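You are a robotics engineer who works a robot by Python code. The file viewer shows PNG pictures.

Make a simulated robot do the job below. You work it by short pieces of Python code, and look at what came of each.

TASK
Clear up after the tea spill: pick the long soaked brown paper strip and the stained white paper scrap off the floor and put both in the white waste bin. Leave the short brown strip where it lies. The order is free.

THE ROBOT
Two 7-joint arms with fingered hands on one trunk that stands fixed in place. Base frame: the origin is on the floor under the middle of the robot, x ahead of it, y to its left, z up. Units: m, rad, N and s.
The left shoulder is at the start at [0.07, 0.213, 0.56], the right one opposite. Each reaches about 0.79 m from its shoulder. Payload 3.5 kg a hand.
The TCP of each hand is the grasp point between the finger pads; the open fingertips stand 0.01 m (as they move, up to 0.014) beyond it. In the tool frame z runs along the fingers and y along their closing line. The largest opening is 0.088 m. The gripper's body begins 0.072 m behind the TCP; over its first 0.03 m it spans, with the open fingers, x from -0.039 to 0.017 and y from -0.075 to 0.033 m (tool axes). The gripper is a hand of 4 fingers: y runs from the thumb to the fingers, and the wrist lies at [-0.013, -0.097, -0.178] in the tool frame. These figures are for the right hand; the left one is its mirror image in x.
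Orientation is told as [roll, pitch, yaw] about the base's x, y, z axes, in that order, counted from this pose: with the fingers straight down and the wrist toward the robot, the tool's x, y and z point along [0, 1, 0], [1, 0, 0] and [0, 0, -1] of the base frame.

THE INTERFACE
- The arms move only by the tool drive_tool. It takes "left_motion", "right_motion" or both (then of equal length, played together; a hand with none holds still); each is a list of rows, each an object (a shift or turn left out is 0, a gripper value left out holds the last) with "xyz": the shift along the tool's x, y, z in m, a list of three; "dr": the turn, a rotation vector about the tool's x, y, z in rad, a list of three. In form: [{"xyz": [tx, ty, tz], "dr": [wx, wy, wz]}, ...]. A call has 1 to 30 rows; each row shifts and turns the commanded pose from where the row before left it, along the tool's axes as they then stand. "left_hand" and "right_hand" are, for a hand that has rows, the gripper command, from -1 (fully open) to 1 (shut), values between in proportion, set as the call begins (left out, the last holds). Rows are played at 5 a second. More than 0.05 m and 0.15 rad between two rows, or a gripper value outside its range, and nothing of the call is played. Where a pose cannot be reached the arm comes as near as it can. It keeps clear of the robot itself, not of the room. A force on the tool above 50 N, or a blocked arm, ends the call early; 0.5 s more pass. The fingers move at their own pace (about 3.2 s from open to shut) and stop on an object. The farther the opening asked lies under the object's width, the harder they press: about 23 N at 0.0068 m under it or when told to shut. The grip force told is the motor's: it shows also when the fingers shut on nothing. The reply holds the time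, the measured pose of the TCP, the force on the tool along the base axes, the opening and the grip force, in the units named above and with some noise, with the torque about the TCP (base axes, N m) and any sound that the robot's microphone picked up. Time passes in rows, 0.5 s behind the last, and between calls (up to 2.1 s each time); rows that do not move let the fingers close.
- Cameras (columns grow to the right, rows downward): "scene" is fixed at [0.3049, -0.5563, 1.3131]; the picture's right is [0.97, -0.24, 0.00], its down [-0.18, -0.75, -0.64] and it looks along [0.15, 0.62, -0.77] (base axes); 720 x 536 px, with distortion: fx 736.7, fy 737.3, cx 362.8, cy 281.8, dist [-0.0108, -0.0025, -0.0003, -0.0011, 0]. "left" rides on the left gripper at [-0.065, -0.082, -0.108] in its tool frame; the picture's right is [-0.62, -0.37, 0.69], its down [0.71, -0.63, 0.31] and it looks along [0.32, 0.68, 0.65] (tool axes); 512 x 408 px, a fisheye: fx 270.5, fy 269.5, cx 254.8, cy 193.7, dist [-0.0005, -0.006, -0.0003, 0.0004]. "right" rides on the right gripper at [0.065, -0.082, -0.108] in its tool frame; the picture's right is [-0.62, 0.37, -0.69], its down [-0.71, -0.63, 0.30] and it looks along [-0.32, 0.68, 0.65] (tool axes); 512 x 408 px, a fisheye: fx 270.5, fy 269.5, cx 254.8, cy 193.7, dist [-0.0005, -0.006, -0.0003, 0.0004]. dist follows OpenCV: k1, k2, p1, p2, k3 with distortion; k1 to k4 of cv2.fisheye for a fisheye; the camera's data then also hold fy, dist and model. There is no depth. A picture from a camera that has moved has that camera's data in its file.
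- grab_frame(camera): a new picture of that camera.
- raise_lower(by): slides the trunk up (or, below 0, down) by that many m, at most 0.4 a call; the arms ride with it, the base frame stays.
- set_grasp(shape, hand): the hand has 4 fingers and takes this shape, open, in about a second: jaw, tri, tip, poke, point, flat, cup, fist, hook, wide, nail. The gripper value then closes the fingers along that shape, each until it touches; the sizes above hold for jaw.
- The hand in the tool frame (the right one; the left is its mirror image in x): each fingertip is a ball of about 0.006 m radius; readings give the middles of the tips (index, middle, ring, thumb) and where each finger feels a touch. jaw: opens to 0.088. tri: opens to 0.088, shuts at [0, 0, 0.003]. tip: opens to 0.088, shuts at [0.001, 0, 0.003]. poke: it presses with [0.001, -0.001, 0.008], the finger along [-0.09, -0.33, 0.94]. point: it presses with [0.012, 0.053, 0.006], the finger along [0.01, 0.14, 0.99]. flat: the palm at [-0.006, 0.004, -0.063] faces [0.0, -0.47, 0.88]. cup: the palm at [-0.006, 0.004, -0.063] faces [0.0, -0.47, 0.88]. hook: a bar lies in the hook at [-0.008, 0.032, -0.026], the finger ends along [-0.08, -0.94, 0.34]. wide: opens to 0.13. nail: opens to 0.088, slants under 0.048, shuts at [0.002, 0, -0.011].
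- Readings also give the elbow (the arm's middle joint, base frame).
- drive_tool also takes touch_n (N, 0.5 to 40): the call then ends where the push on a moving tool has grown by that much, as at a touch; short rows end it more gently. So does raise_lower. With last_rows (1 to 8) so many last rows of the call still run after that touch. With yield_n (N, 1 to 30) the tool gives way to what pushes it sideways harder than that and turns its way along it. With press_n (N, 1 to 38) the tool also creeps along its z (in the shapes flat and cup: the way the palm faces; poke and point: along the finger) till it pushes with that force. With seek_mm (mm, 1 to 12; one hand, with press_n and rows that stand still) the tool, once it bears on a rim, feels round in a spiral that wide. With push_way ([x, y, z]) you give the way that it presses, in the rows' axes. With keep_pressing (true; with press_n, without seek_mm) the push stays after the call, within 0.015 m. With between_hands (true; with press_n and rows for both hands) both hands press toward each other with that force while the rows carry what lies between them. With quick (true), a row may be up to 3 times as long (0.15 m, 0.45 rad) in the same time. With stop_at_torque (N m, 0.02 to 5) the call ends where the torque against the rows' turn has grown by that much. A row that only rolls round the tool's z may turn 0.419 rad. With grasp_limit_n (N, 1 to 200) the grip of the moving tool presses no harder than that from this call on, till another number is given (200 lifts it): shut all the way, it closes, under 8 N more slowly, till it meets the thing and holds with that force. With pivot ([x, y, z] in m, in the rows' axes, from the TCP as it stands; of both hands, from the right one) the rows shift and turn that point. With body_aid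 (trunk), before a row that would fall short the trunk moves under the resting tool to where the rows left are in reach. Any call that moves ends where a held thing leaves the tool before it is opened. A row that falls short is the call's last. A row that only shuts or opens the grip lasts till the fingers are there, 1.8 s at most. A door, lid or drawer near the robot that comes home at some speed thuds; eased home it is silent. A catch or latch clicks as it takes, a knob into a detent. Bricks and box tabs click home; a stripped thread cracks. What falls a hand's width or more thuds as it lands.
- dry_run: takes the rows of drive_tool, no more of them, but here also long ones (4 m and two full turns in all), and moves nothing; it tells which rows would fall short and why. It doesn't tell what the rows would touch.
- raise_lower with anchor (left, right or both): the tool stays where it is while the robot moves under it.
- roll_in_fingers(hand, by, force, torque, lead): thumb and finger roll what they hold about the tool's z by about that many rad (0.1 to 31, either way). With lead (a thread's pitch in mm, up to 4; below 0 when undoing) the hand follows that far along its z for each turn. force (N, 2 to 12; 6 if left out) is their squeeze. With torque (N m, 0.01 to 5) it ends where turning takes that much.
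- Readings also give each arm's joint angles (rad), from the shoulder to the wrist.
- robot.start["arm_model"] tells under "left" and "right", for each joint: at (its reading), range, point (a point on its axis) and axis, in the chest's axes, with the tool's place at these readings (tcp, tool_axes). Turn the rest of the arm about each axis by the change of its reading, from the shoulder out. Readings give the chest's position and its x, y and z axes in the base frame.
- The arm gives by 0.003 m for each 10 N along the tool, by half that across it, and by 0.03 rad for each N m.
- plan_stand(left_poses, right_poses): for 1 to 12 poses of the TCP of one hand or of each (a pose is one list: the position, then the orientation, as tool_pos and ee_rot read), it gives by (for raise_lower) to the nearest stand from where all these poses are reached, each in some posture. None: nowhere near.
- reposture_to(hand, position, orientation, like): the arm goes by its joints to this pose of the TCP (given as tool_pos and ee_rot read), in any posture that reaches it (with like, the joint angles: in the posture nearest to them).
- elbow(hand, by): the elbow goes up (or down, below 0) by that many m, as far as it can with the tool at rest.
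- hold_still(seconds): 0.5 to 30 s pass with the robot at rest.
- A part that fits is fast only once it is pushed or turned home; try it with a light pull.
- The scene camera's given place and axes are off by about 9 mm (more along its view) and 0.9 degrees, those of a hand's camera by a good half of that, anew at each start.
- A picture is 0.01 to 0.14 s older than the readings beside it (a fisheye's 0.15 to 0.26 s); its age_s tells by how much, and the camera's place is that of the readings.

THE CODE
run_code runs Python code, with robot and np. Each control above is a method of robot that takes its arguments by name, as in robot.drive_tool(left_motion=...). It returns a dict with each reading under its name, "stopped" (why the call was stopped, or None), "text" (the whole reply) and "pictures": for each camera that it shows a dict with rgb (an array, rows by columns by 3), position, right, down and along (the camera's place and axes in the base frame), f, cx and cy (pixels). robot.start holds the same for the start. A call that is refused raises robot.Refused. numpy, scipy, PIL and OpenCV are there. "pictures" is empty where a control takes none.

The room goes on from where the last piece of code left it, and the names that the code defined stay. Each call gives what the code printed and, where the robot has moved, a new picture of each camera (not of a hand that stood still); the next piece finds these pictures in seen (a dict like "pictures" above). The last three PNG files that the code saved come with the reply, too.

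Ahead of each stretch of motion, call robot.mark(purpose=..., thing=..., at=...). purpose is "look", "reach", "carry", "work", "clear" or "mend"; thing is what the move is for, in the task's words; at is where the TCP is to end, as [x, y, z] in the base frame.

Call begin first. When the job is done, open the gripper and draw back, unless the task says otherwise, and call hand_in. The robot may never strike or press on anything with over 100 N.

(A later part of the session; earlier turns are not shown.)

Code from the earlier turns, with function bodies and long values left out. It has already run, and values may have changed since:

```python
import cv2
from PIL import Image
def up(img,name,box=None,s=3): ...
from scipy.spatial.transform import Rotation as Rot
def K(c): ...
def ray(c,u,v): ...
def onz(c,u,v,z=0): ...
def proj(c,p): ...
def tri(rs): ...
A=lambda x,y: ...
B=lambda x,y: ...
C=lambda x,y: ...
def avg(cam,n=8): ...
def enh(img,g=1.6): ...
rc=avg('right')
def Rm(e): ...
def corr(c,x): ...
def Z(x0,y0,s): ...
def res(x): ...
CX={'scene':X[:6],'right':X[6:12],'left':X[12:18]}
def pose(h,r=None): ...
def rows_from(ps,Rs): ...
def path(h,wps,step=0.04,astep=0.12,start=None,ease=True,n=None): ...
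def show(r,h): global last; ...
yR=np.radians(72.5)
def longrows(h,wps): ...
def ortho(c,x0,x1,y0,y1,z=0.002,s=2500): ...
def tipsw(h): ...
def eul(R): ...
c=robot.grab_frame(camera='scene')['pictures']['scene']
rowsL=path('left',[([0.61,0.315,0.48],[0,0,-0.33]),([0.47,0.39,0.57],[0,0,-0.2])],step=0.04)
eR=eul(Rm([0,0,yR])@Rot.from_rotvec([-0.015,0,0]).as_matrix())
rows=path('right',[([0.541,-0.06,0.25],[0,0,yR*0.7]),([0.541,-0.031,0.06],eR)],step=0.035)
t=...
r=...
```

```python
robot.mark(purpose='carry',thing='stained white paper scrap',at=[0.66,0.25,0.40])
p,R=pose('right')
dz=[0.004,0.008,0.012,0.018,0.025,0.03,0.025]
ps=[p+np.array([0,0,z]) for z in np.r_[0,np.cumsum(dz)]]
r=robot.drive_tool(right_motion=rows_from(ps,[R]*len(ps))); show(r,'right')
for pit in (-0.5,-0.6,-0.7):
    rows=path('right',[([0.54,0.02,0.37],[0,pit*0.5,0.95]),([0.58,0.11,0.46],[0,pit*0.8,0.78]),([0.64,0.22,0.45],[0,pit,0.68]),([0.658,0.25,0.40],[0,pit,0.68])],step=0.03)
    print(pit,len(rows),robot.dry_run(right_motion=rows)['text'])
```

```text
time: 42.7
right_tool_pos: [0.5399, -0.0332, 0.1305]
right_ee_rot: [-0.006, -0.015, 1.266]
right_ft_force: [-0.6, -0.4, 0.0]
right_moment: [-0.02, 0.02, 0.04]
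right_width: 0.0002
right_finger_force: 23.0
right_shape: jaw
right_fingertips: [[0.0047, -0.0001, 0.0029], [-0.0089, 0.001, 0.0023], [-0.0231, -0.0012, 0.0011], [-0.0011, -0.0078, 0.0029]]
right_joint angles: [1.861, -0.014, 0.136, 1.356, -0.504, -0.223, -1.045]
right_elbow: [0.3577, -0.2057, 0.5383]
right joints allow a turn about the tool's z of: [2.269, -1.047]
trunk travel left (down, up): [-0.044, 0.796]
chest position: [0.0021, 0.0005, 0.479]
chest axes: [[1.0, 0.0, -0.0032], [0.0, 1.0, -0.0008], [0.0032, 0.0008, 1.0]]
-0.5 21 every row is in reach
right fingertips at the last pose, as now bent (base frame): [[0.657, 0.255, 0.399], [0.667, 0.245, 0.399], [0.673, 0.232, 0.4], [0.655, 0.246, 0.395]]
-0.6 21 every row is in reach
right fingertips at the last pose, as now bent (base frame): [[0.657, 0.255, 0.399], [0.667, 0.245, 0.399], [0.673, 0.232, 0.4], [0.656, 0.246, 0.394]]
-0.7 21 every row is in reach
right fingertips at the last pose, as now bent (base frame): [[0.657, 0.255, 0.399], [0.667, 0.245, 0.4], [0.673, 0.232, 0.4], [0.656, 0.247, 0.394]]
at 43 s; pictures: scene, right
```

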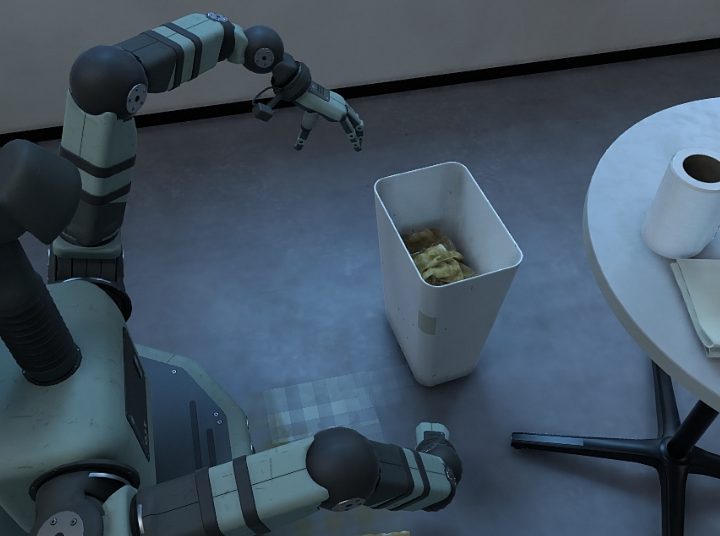

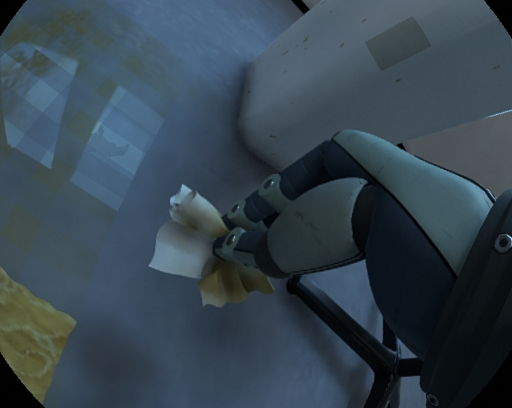

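```python
pit=-0.52
rows=path('right',[([0.54,0.02,0.37],[0,pit*0.5,0.95]),([0.58,0.11,0.46],[0,pit*0.8,0.78]),([0.642,0.22,0.45],[0,pit,0.68]),([0.662,0.25,0.395],[0,pit,0.68])],step=0.03)
t=robot.dry_run(right_motion=rows)['text']; print(t)
if 'fall short' not in t:
    r=robot.drive_tool(right_motion=rows); show(r,'right')
    c=robot.grab_frame(camera='scene')['pictures']['scene']
    up(enh(c['rgb']),'a.png',(320,120,560,350),4)
    c=robot.grab_frame(camera='left')['pictures']['left']
    up(enh(c['rgb'],1.3),'b.png',(200,0,512,260),3)
```

```text
every row is in reach
right fingertips at the last pose, as now bent (base frame): [[0.661, 0.255, 0.394], [0.67, 0.245, 0.394], [0.677, 0.233, 0.395], [0.659, 0.246, 0.39]]
time: 49.4
right_tool_pos: [0.6616, 0.2515, 0.3961]
right_ee_rot: [0.006, -0.526, 0.681]
right_ft_force: [0.8, -0.3, 0.3]
right_moment: [-0.02, 0.01, -0.04]
right_width: 0.0002
right_finger_force: 23.3
right_shape: jaw
right_fingertips: [[0.0047, -0.0001, 0.0029], [-0.0089, 0.001, 0.0023], [-0.0231, -0.0012, 0.0011], [-0.0008, -0.008, 0.0028]]
right_joint angles: [1.621, -0.4, 1.862, 0.464, 0.522, 0.271, -1.696]
right_elbow: [0.3276, -0.0729, 0.4986]
right joints allow a turn about the tool's z of: [0.0, 0.0]
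trunk travel left (down, up): [-0.044, 0.796]
chest position: [0.0022, 0.0012, 0.4766]
chest axes: [[1.0, 0.0, -0.0031], [0.0, 1.0, -0.0018], [0.0031, 0.0018, 1.0]]
at 49 s; pictures: scene, right, a.png, b.png
```

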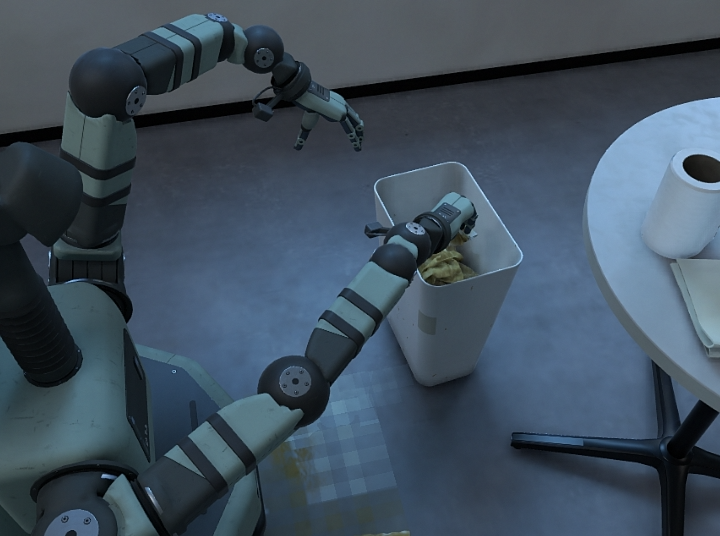

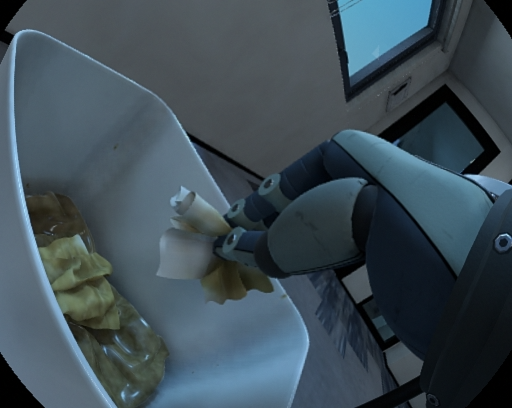

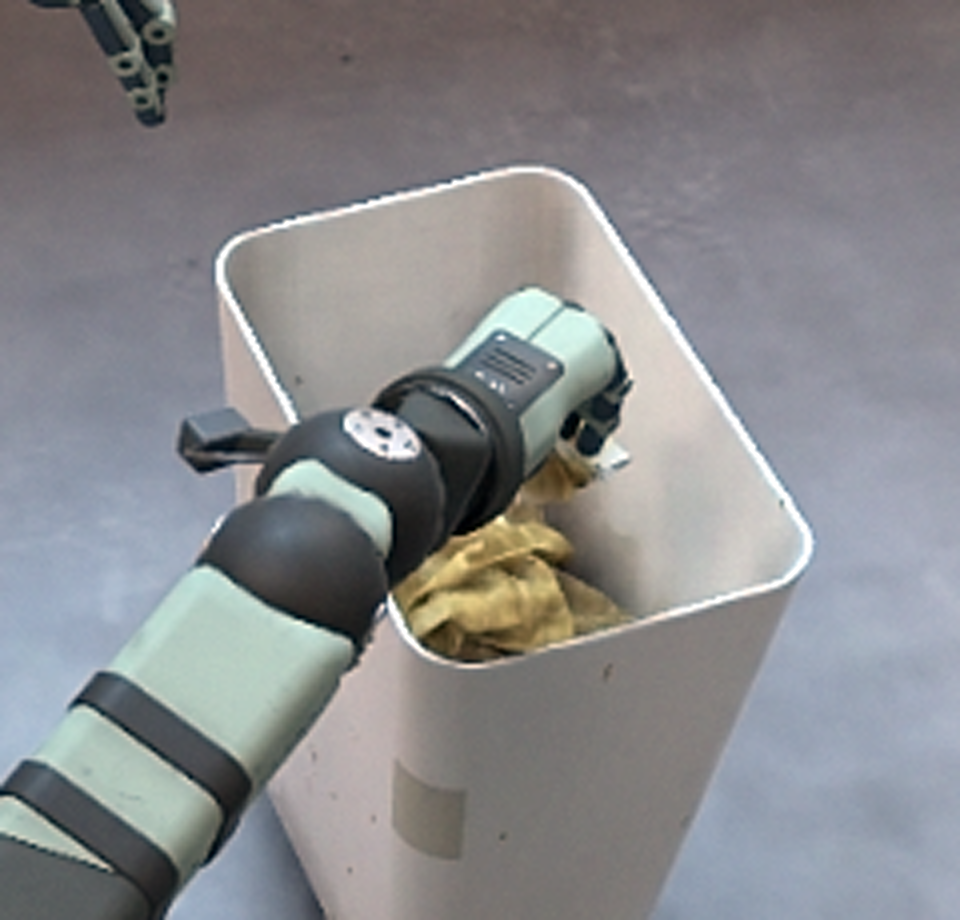

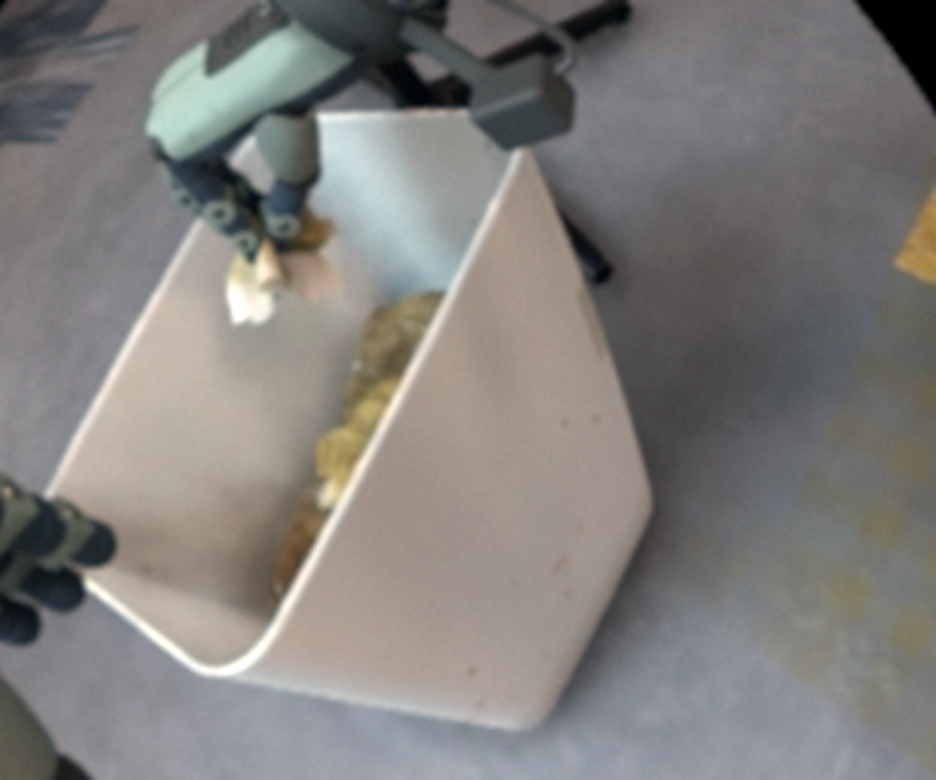

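```python
robot.mark(purpose='clear',thing='stained white paper scrap',at=[0.662,0.25,0.395])
r=robot.drive_tool(right_motion=[{}],right_hand=-1); show(r,'right')
c=robot.grab_frame(camera='scene')['pictures']['scene']
up(enh(c['rgb']),'a.png',(320,120,560,350),4)
c=robot.grab_frame(camera='left')['pictures']['left']
up(enh(c['rgb'],1.3),'b.png',(200,0,512,260),3)
```

```text
time: 50.7
right_tool_pos: [0.6613, 0.2516, 0.3961]
right_ee_rot: [0.004, -0.524, 0.681]
right_ft_force: [0.2, 0.8, 0.1]
right_mean force: [0.25, 0.02, -0.22]
right_moment: [-0.03, 0.01, -0.01]
right_width: 0.0829
right_finger_force: 0.2
right_shape: jaw
right_fingertips: [[0.0057, 0.0487, 0.0019], [-0.0082, 0.0499, 0.0027], [-0.0222, 0.0495, 0.0], [-0.0002, -0.0493, 0.0021]]
right_joint angles: [1.623, -0.401, 1.861, 0.464, 0.524, 0.269, -1.695]
right_elbow: [0.3306, -0.0729, 0.4976]
right joints allow a turn about the tool's z of: [0.0, 0.0]
trunk travel left (down, up): [-0.044, 0.796]
chest position: [0.0022, 0.0013, 0.4767]
chest axes: [[1.0, 0.0, -0.0032], [0.0, 1.0, -0.0018], [0.0032, 0.0018, 1.0]]
at 51 s; pictures: scene, right, a.png, b.png
```

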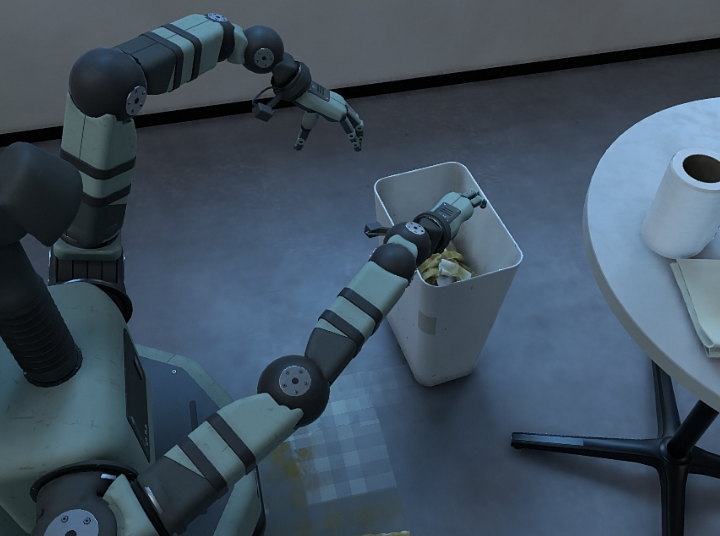

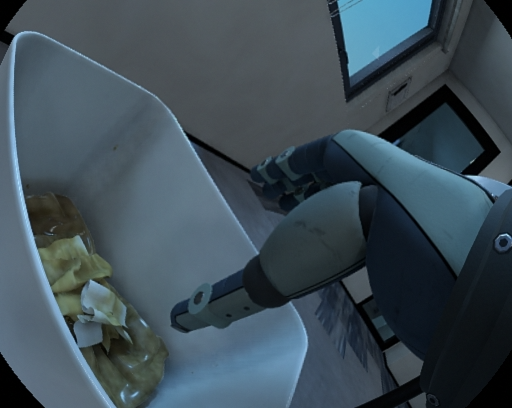

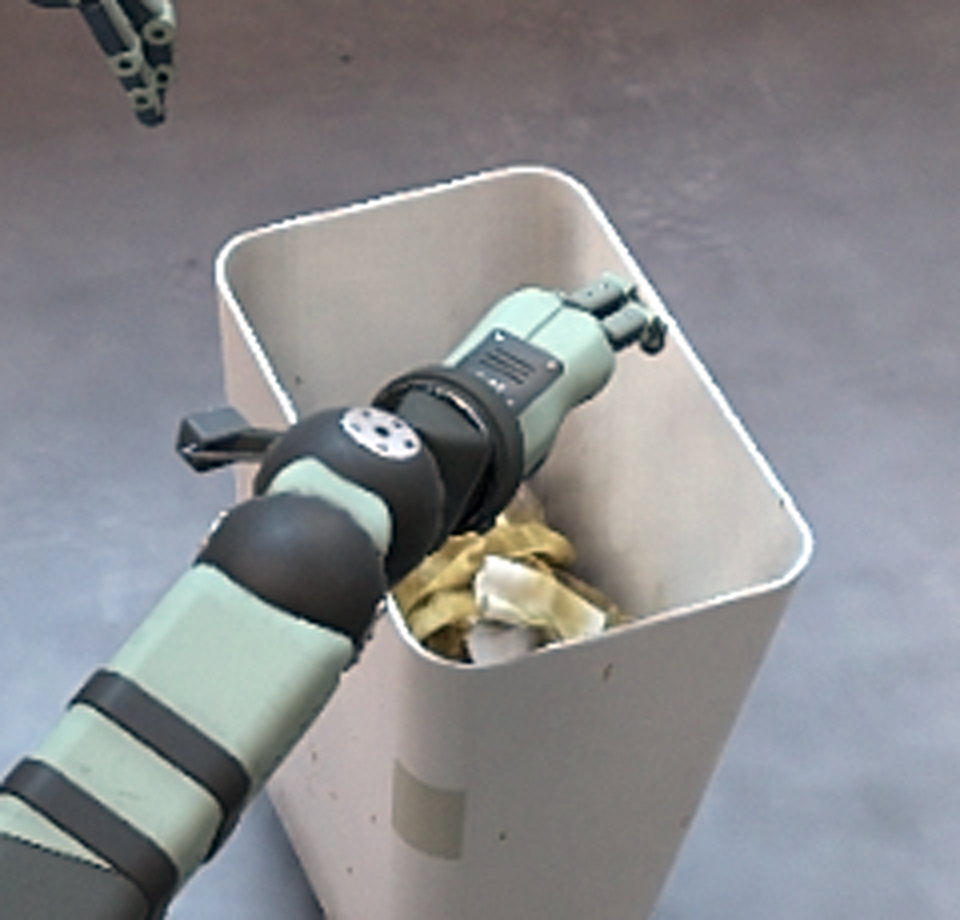

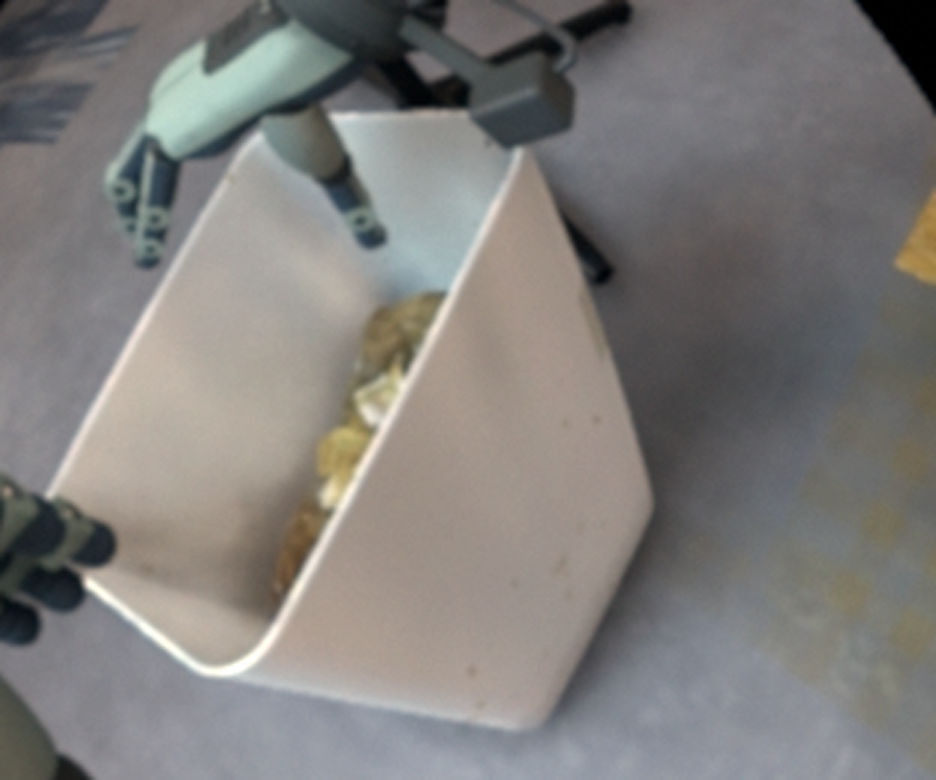

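```python
rows=path('right',[([0.645,0.225,0.465],[0,pit,0.68]),([0.58,0.10,0.49],[0,pit*0.6,0.6]),([0.50,-0.08,0.48],[0,0,0.35])],step=0.04)
t=robot.dry_run(right_motion=rows)['text']; print(t)
if 'fall short' not in t:
    robot.mark(purpose='clear',thing='stained white paper scrap',at=[0.50,-0.08,0.48])
    r=robot.drive_tool(right_motion=rows); show(r,'right')
    r3=corr(avg('right',3),CX['right'])
    i0,_=ortho(corr(rc,CX['right']),0.3,0.65,-0.4,0.1,s=1500); i1,_=ortho(r3,0.3,0.65,-0.4,0.1,s=1500)
    Image.fromarray(np.hstack([i0,i1])).save('a.png')
    c=robot.grab_frame(camera='scene')['pictures']['scene']
    up(enh(c['rgb']),'b.png',(340,140,560,400),4)
```

```text
every row is in reach
right fingertips at the last pose, as now bent (base frame): [[0.546, -0.059, 0.48], [0.552, -0.072, 0.479], [0.556, -0.085, 0.482], [0.455, -0.098, 0.481]]
time: 54.5
right_tool_pos: [0.5028, -0.0809, 0.4788]
right_ee_rot: [0.0, 0.007, 0.352]
right_ft_force: [1.0, -0.3, 0.0]
right_moment: [0.0, -0.01, 0.0]
right_width: 0.0829
right_finger_force: 0.1
right_shape: jaw
right_fingertips: [[0.0057, 0.0487, 0.0019], [-0.0082, 0.0499, 0.0027], [-0.0222, 0.0495, 0.0], [-0.0002, -0.0493, 0.0021]]
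right_joint angles: [2.274, 0.517, 1.511, 1.731, 1.346, -0.145, -0.623]
right_elbow: [0.2779, -0.3342, 0.6563]
right joints allow a turn about the tool's z of: [1.222, -2.269]
trunk travel left (down, up): [-0.044, 0.796]
chest position: [0.0019, 0.0002, 0.4812]
chest axes: [[1.0, 0.0, -0.0027], [0.0, 1.0, -0.0005], [0.0027, 0.0005, 1.0]]
at 55 s; pictures: scene, right, a.png, b.png
```

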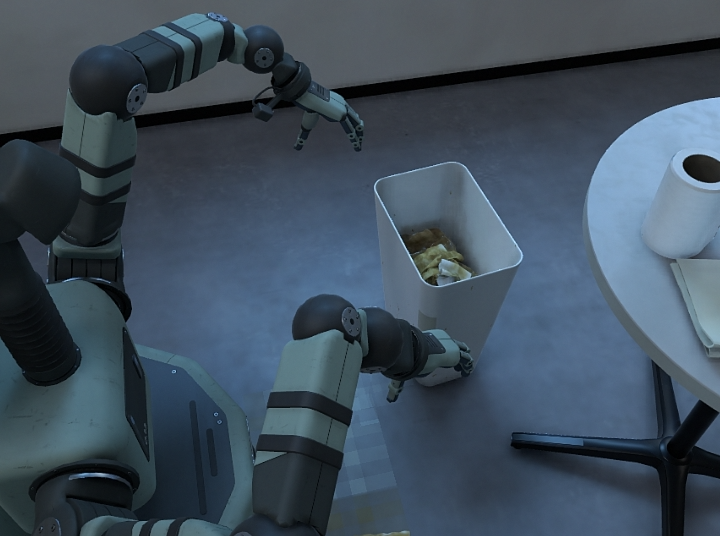

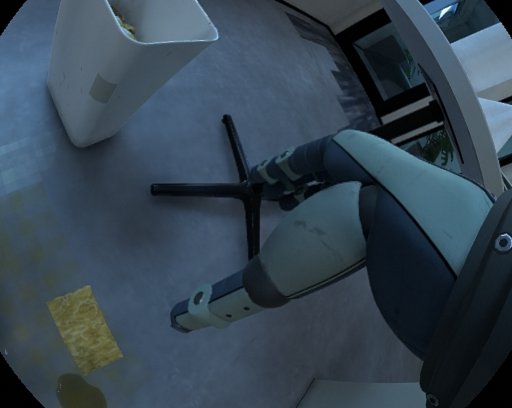

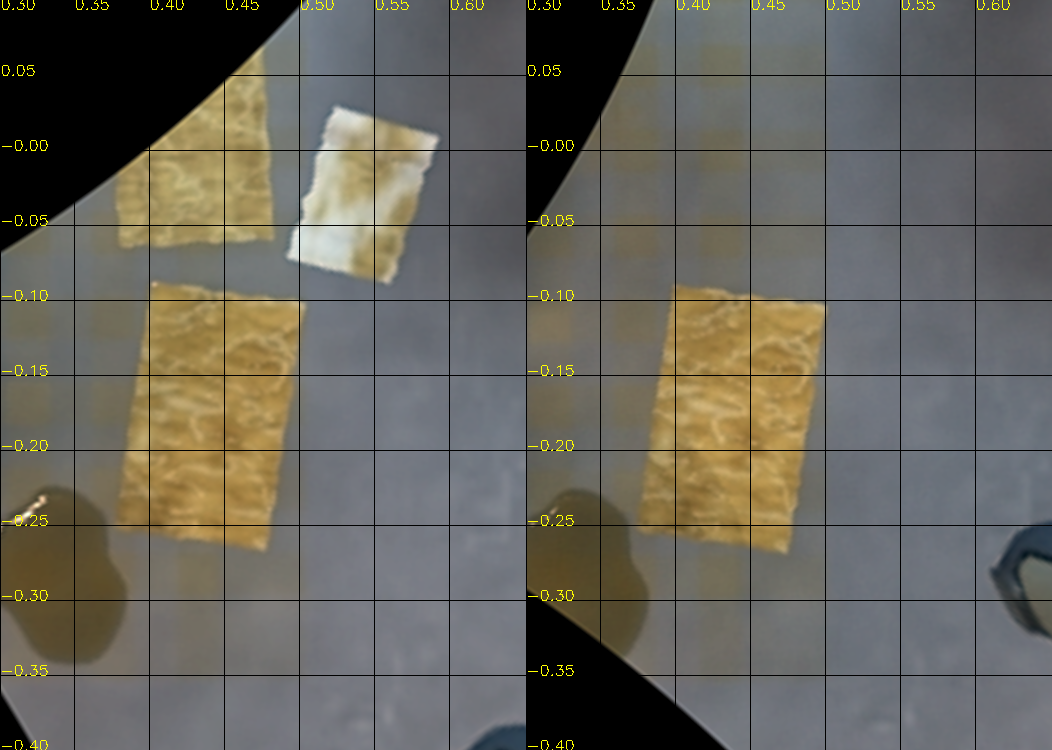

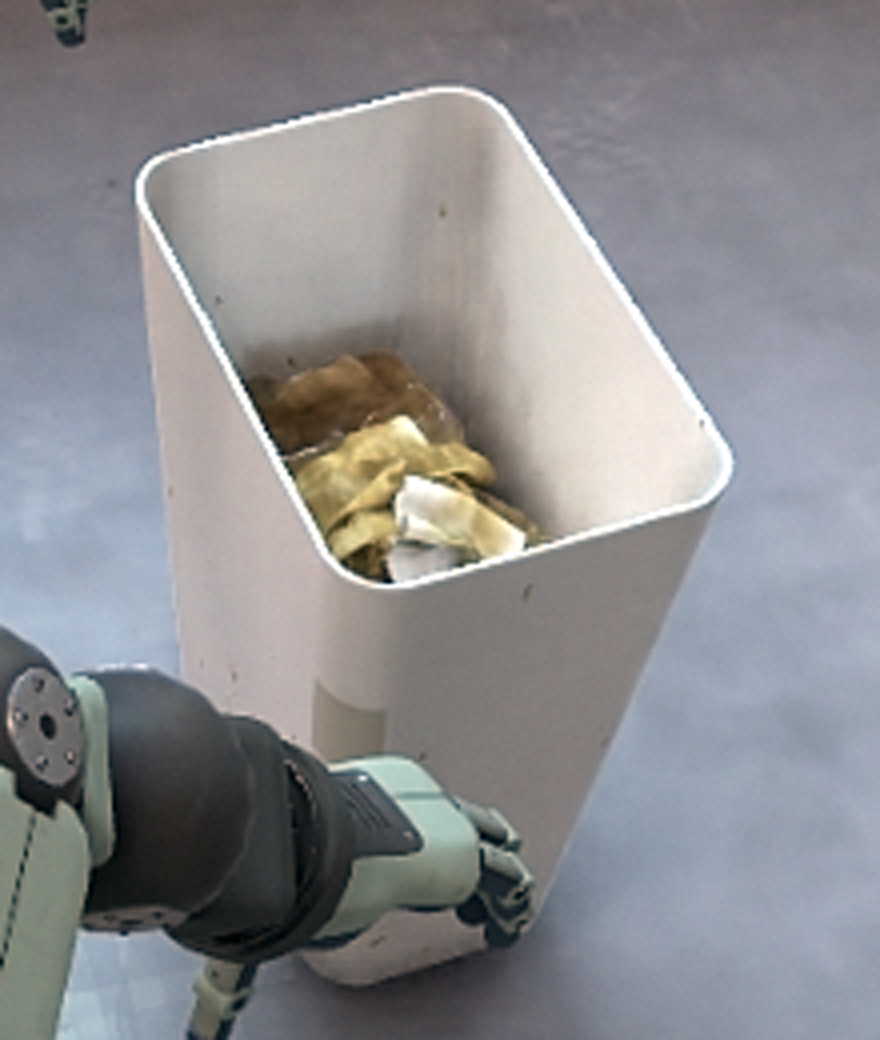

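Request:
hand_in()

```text
Handed in.
```

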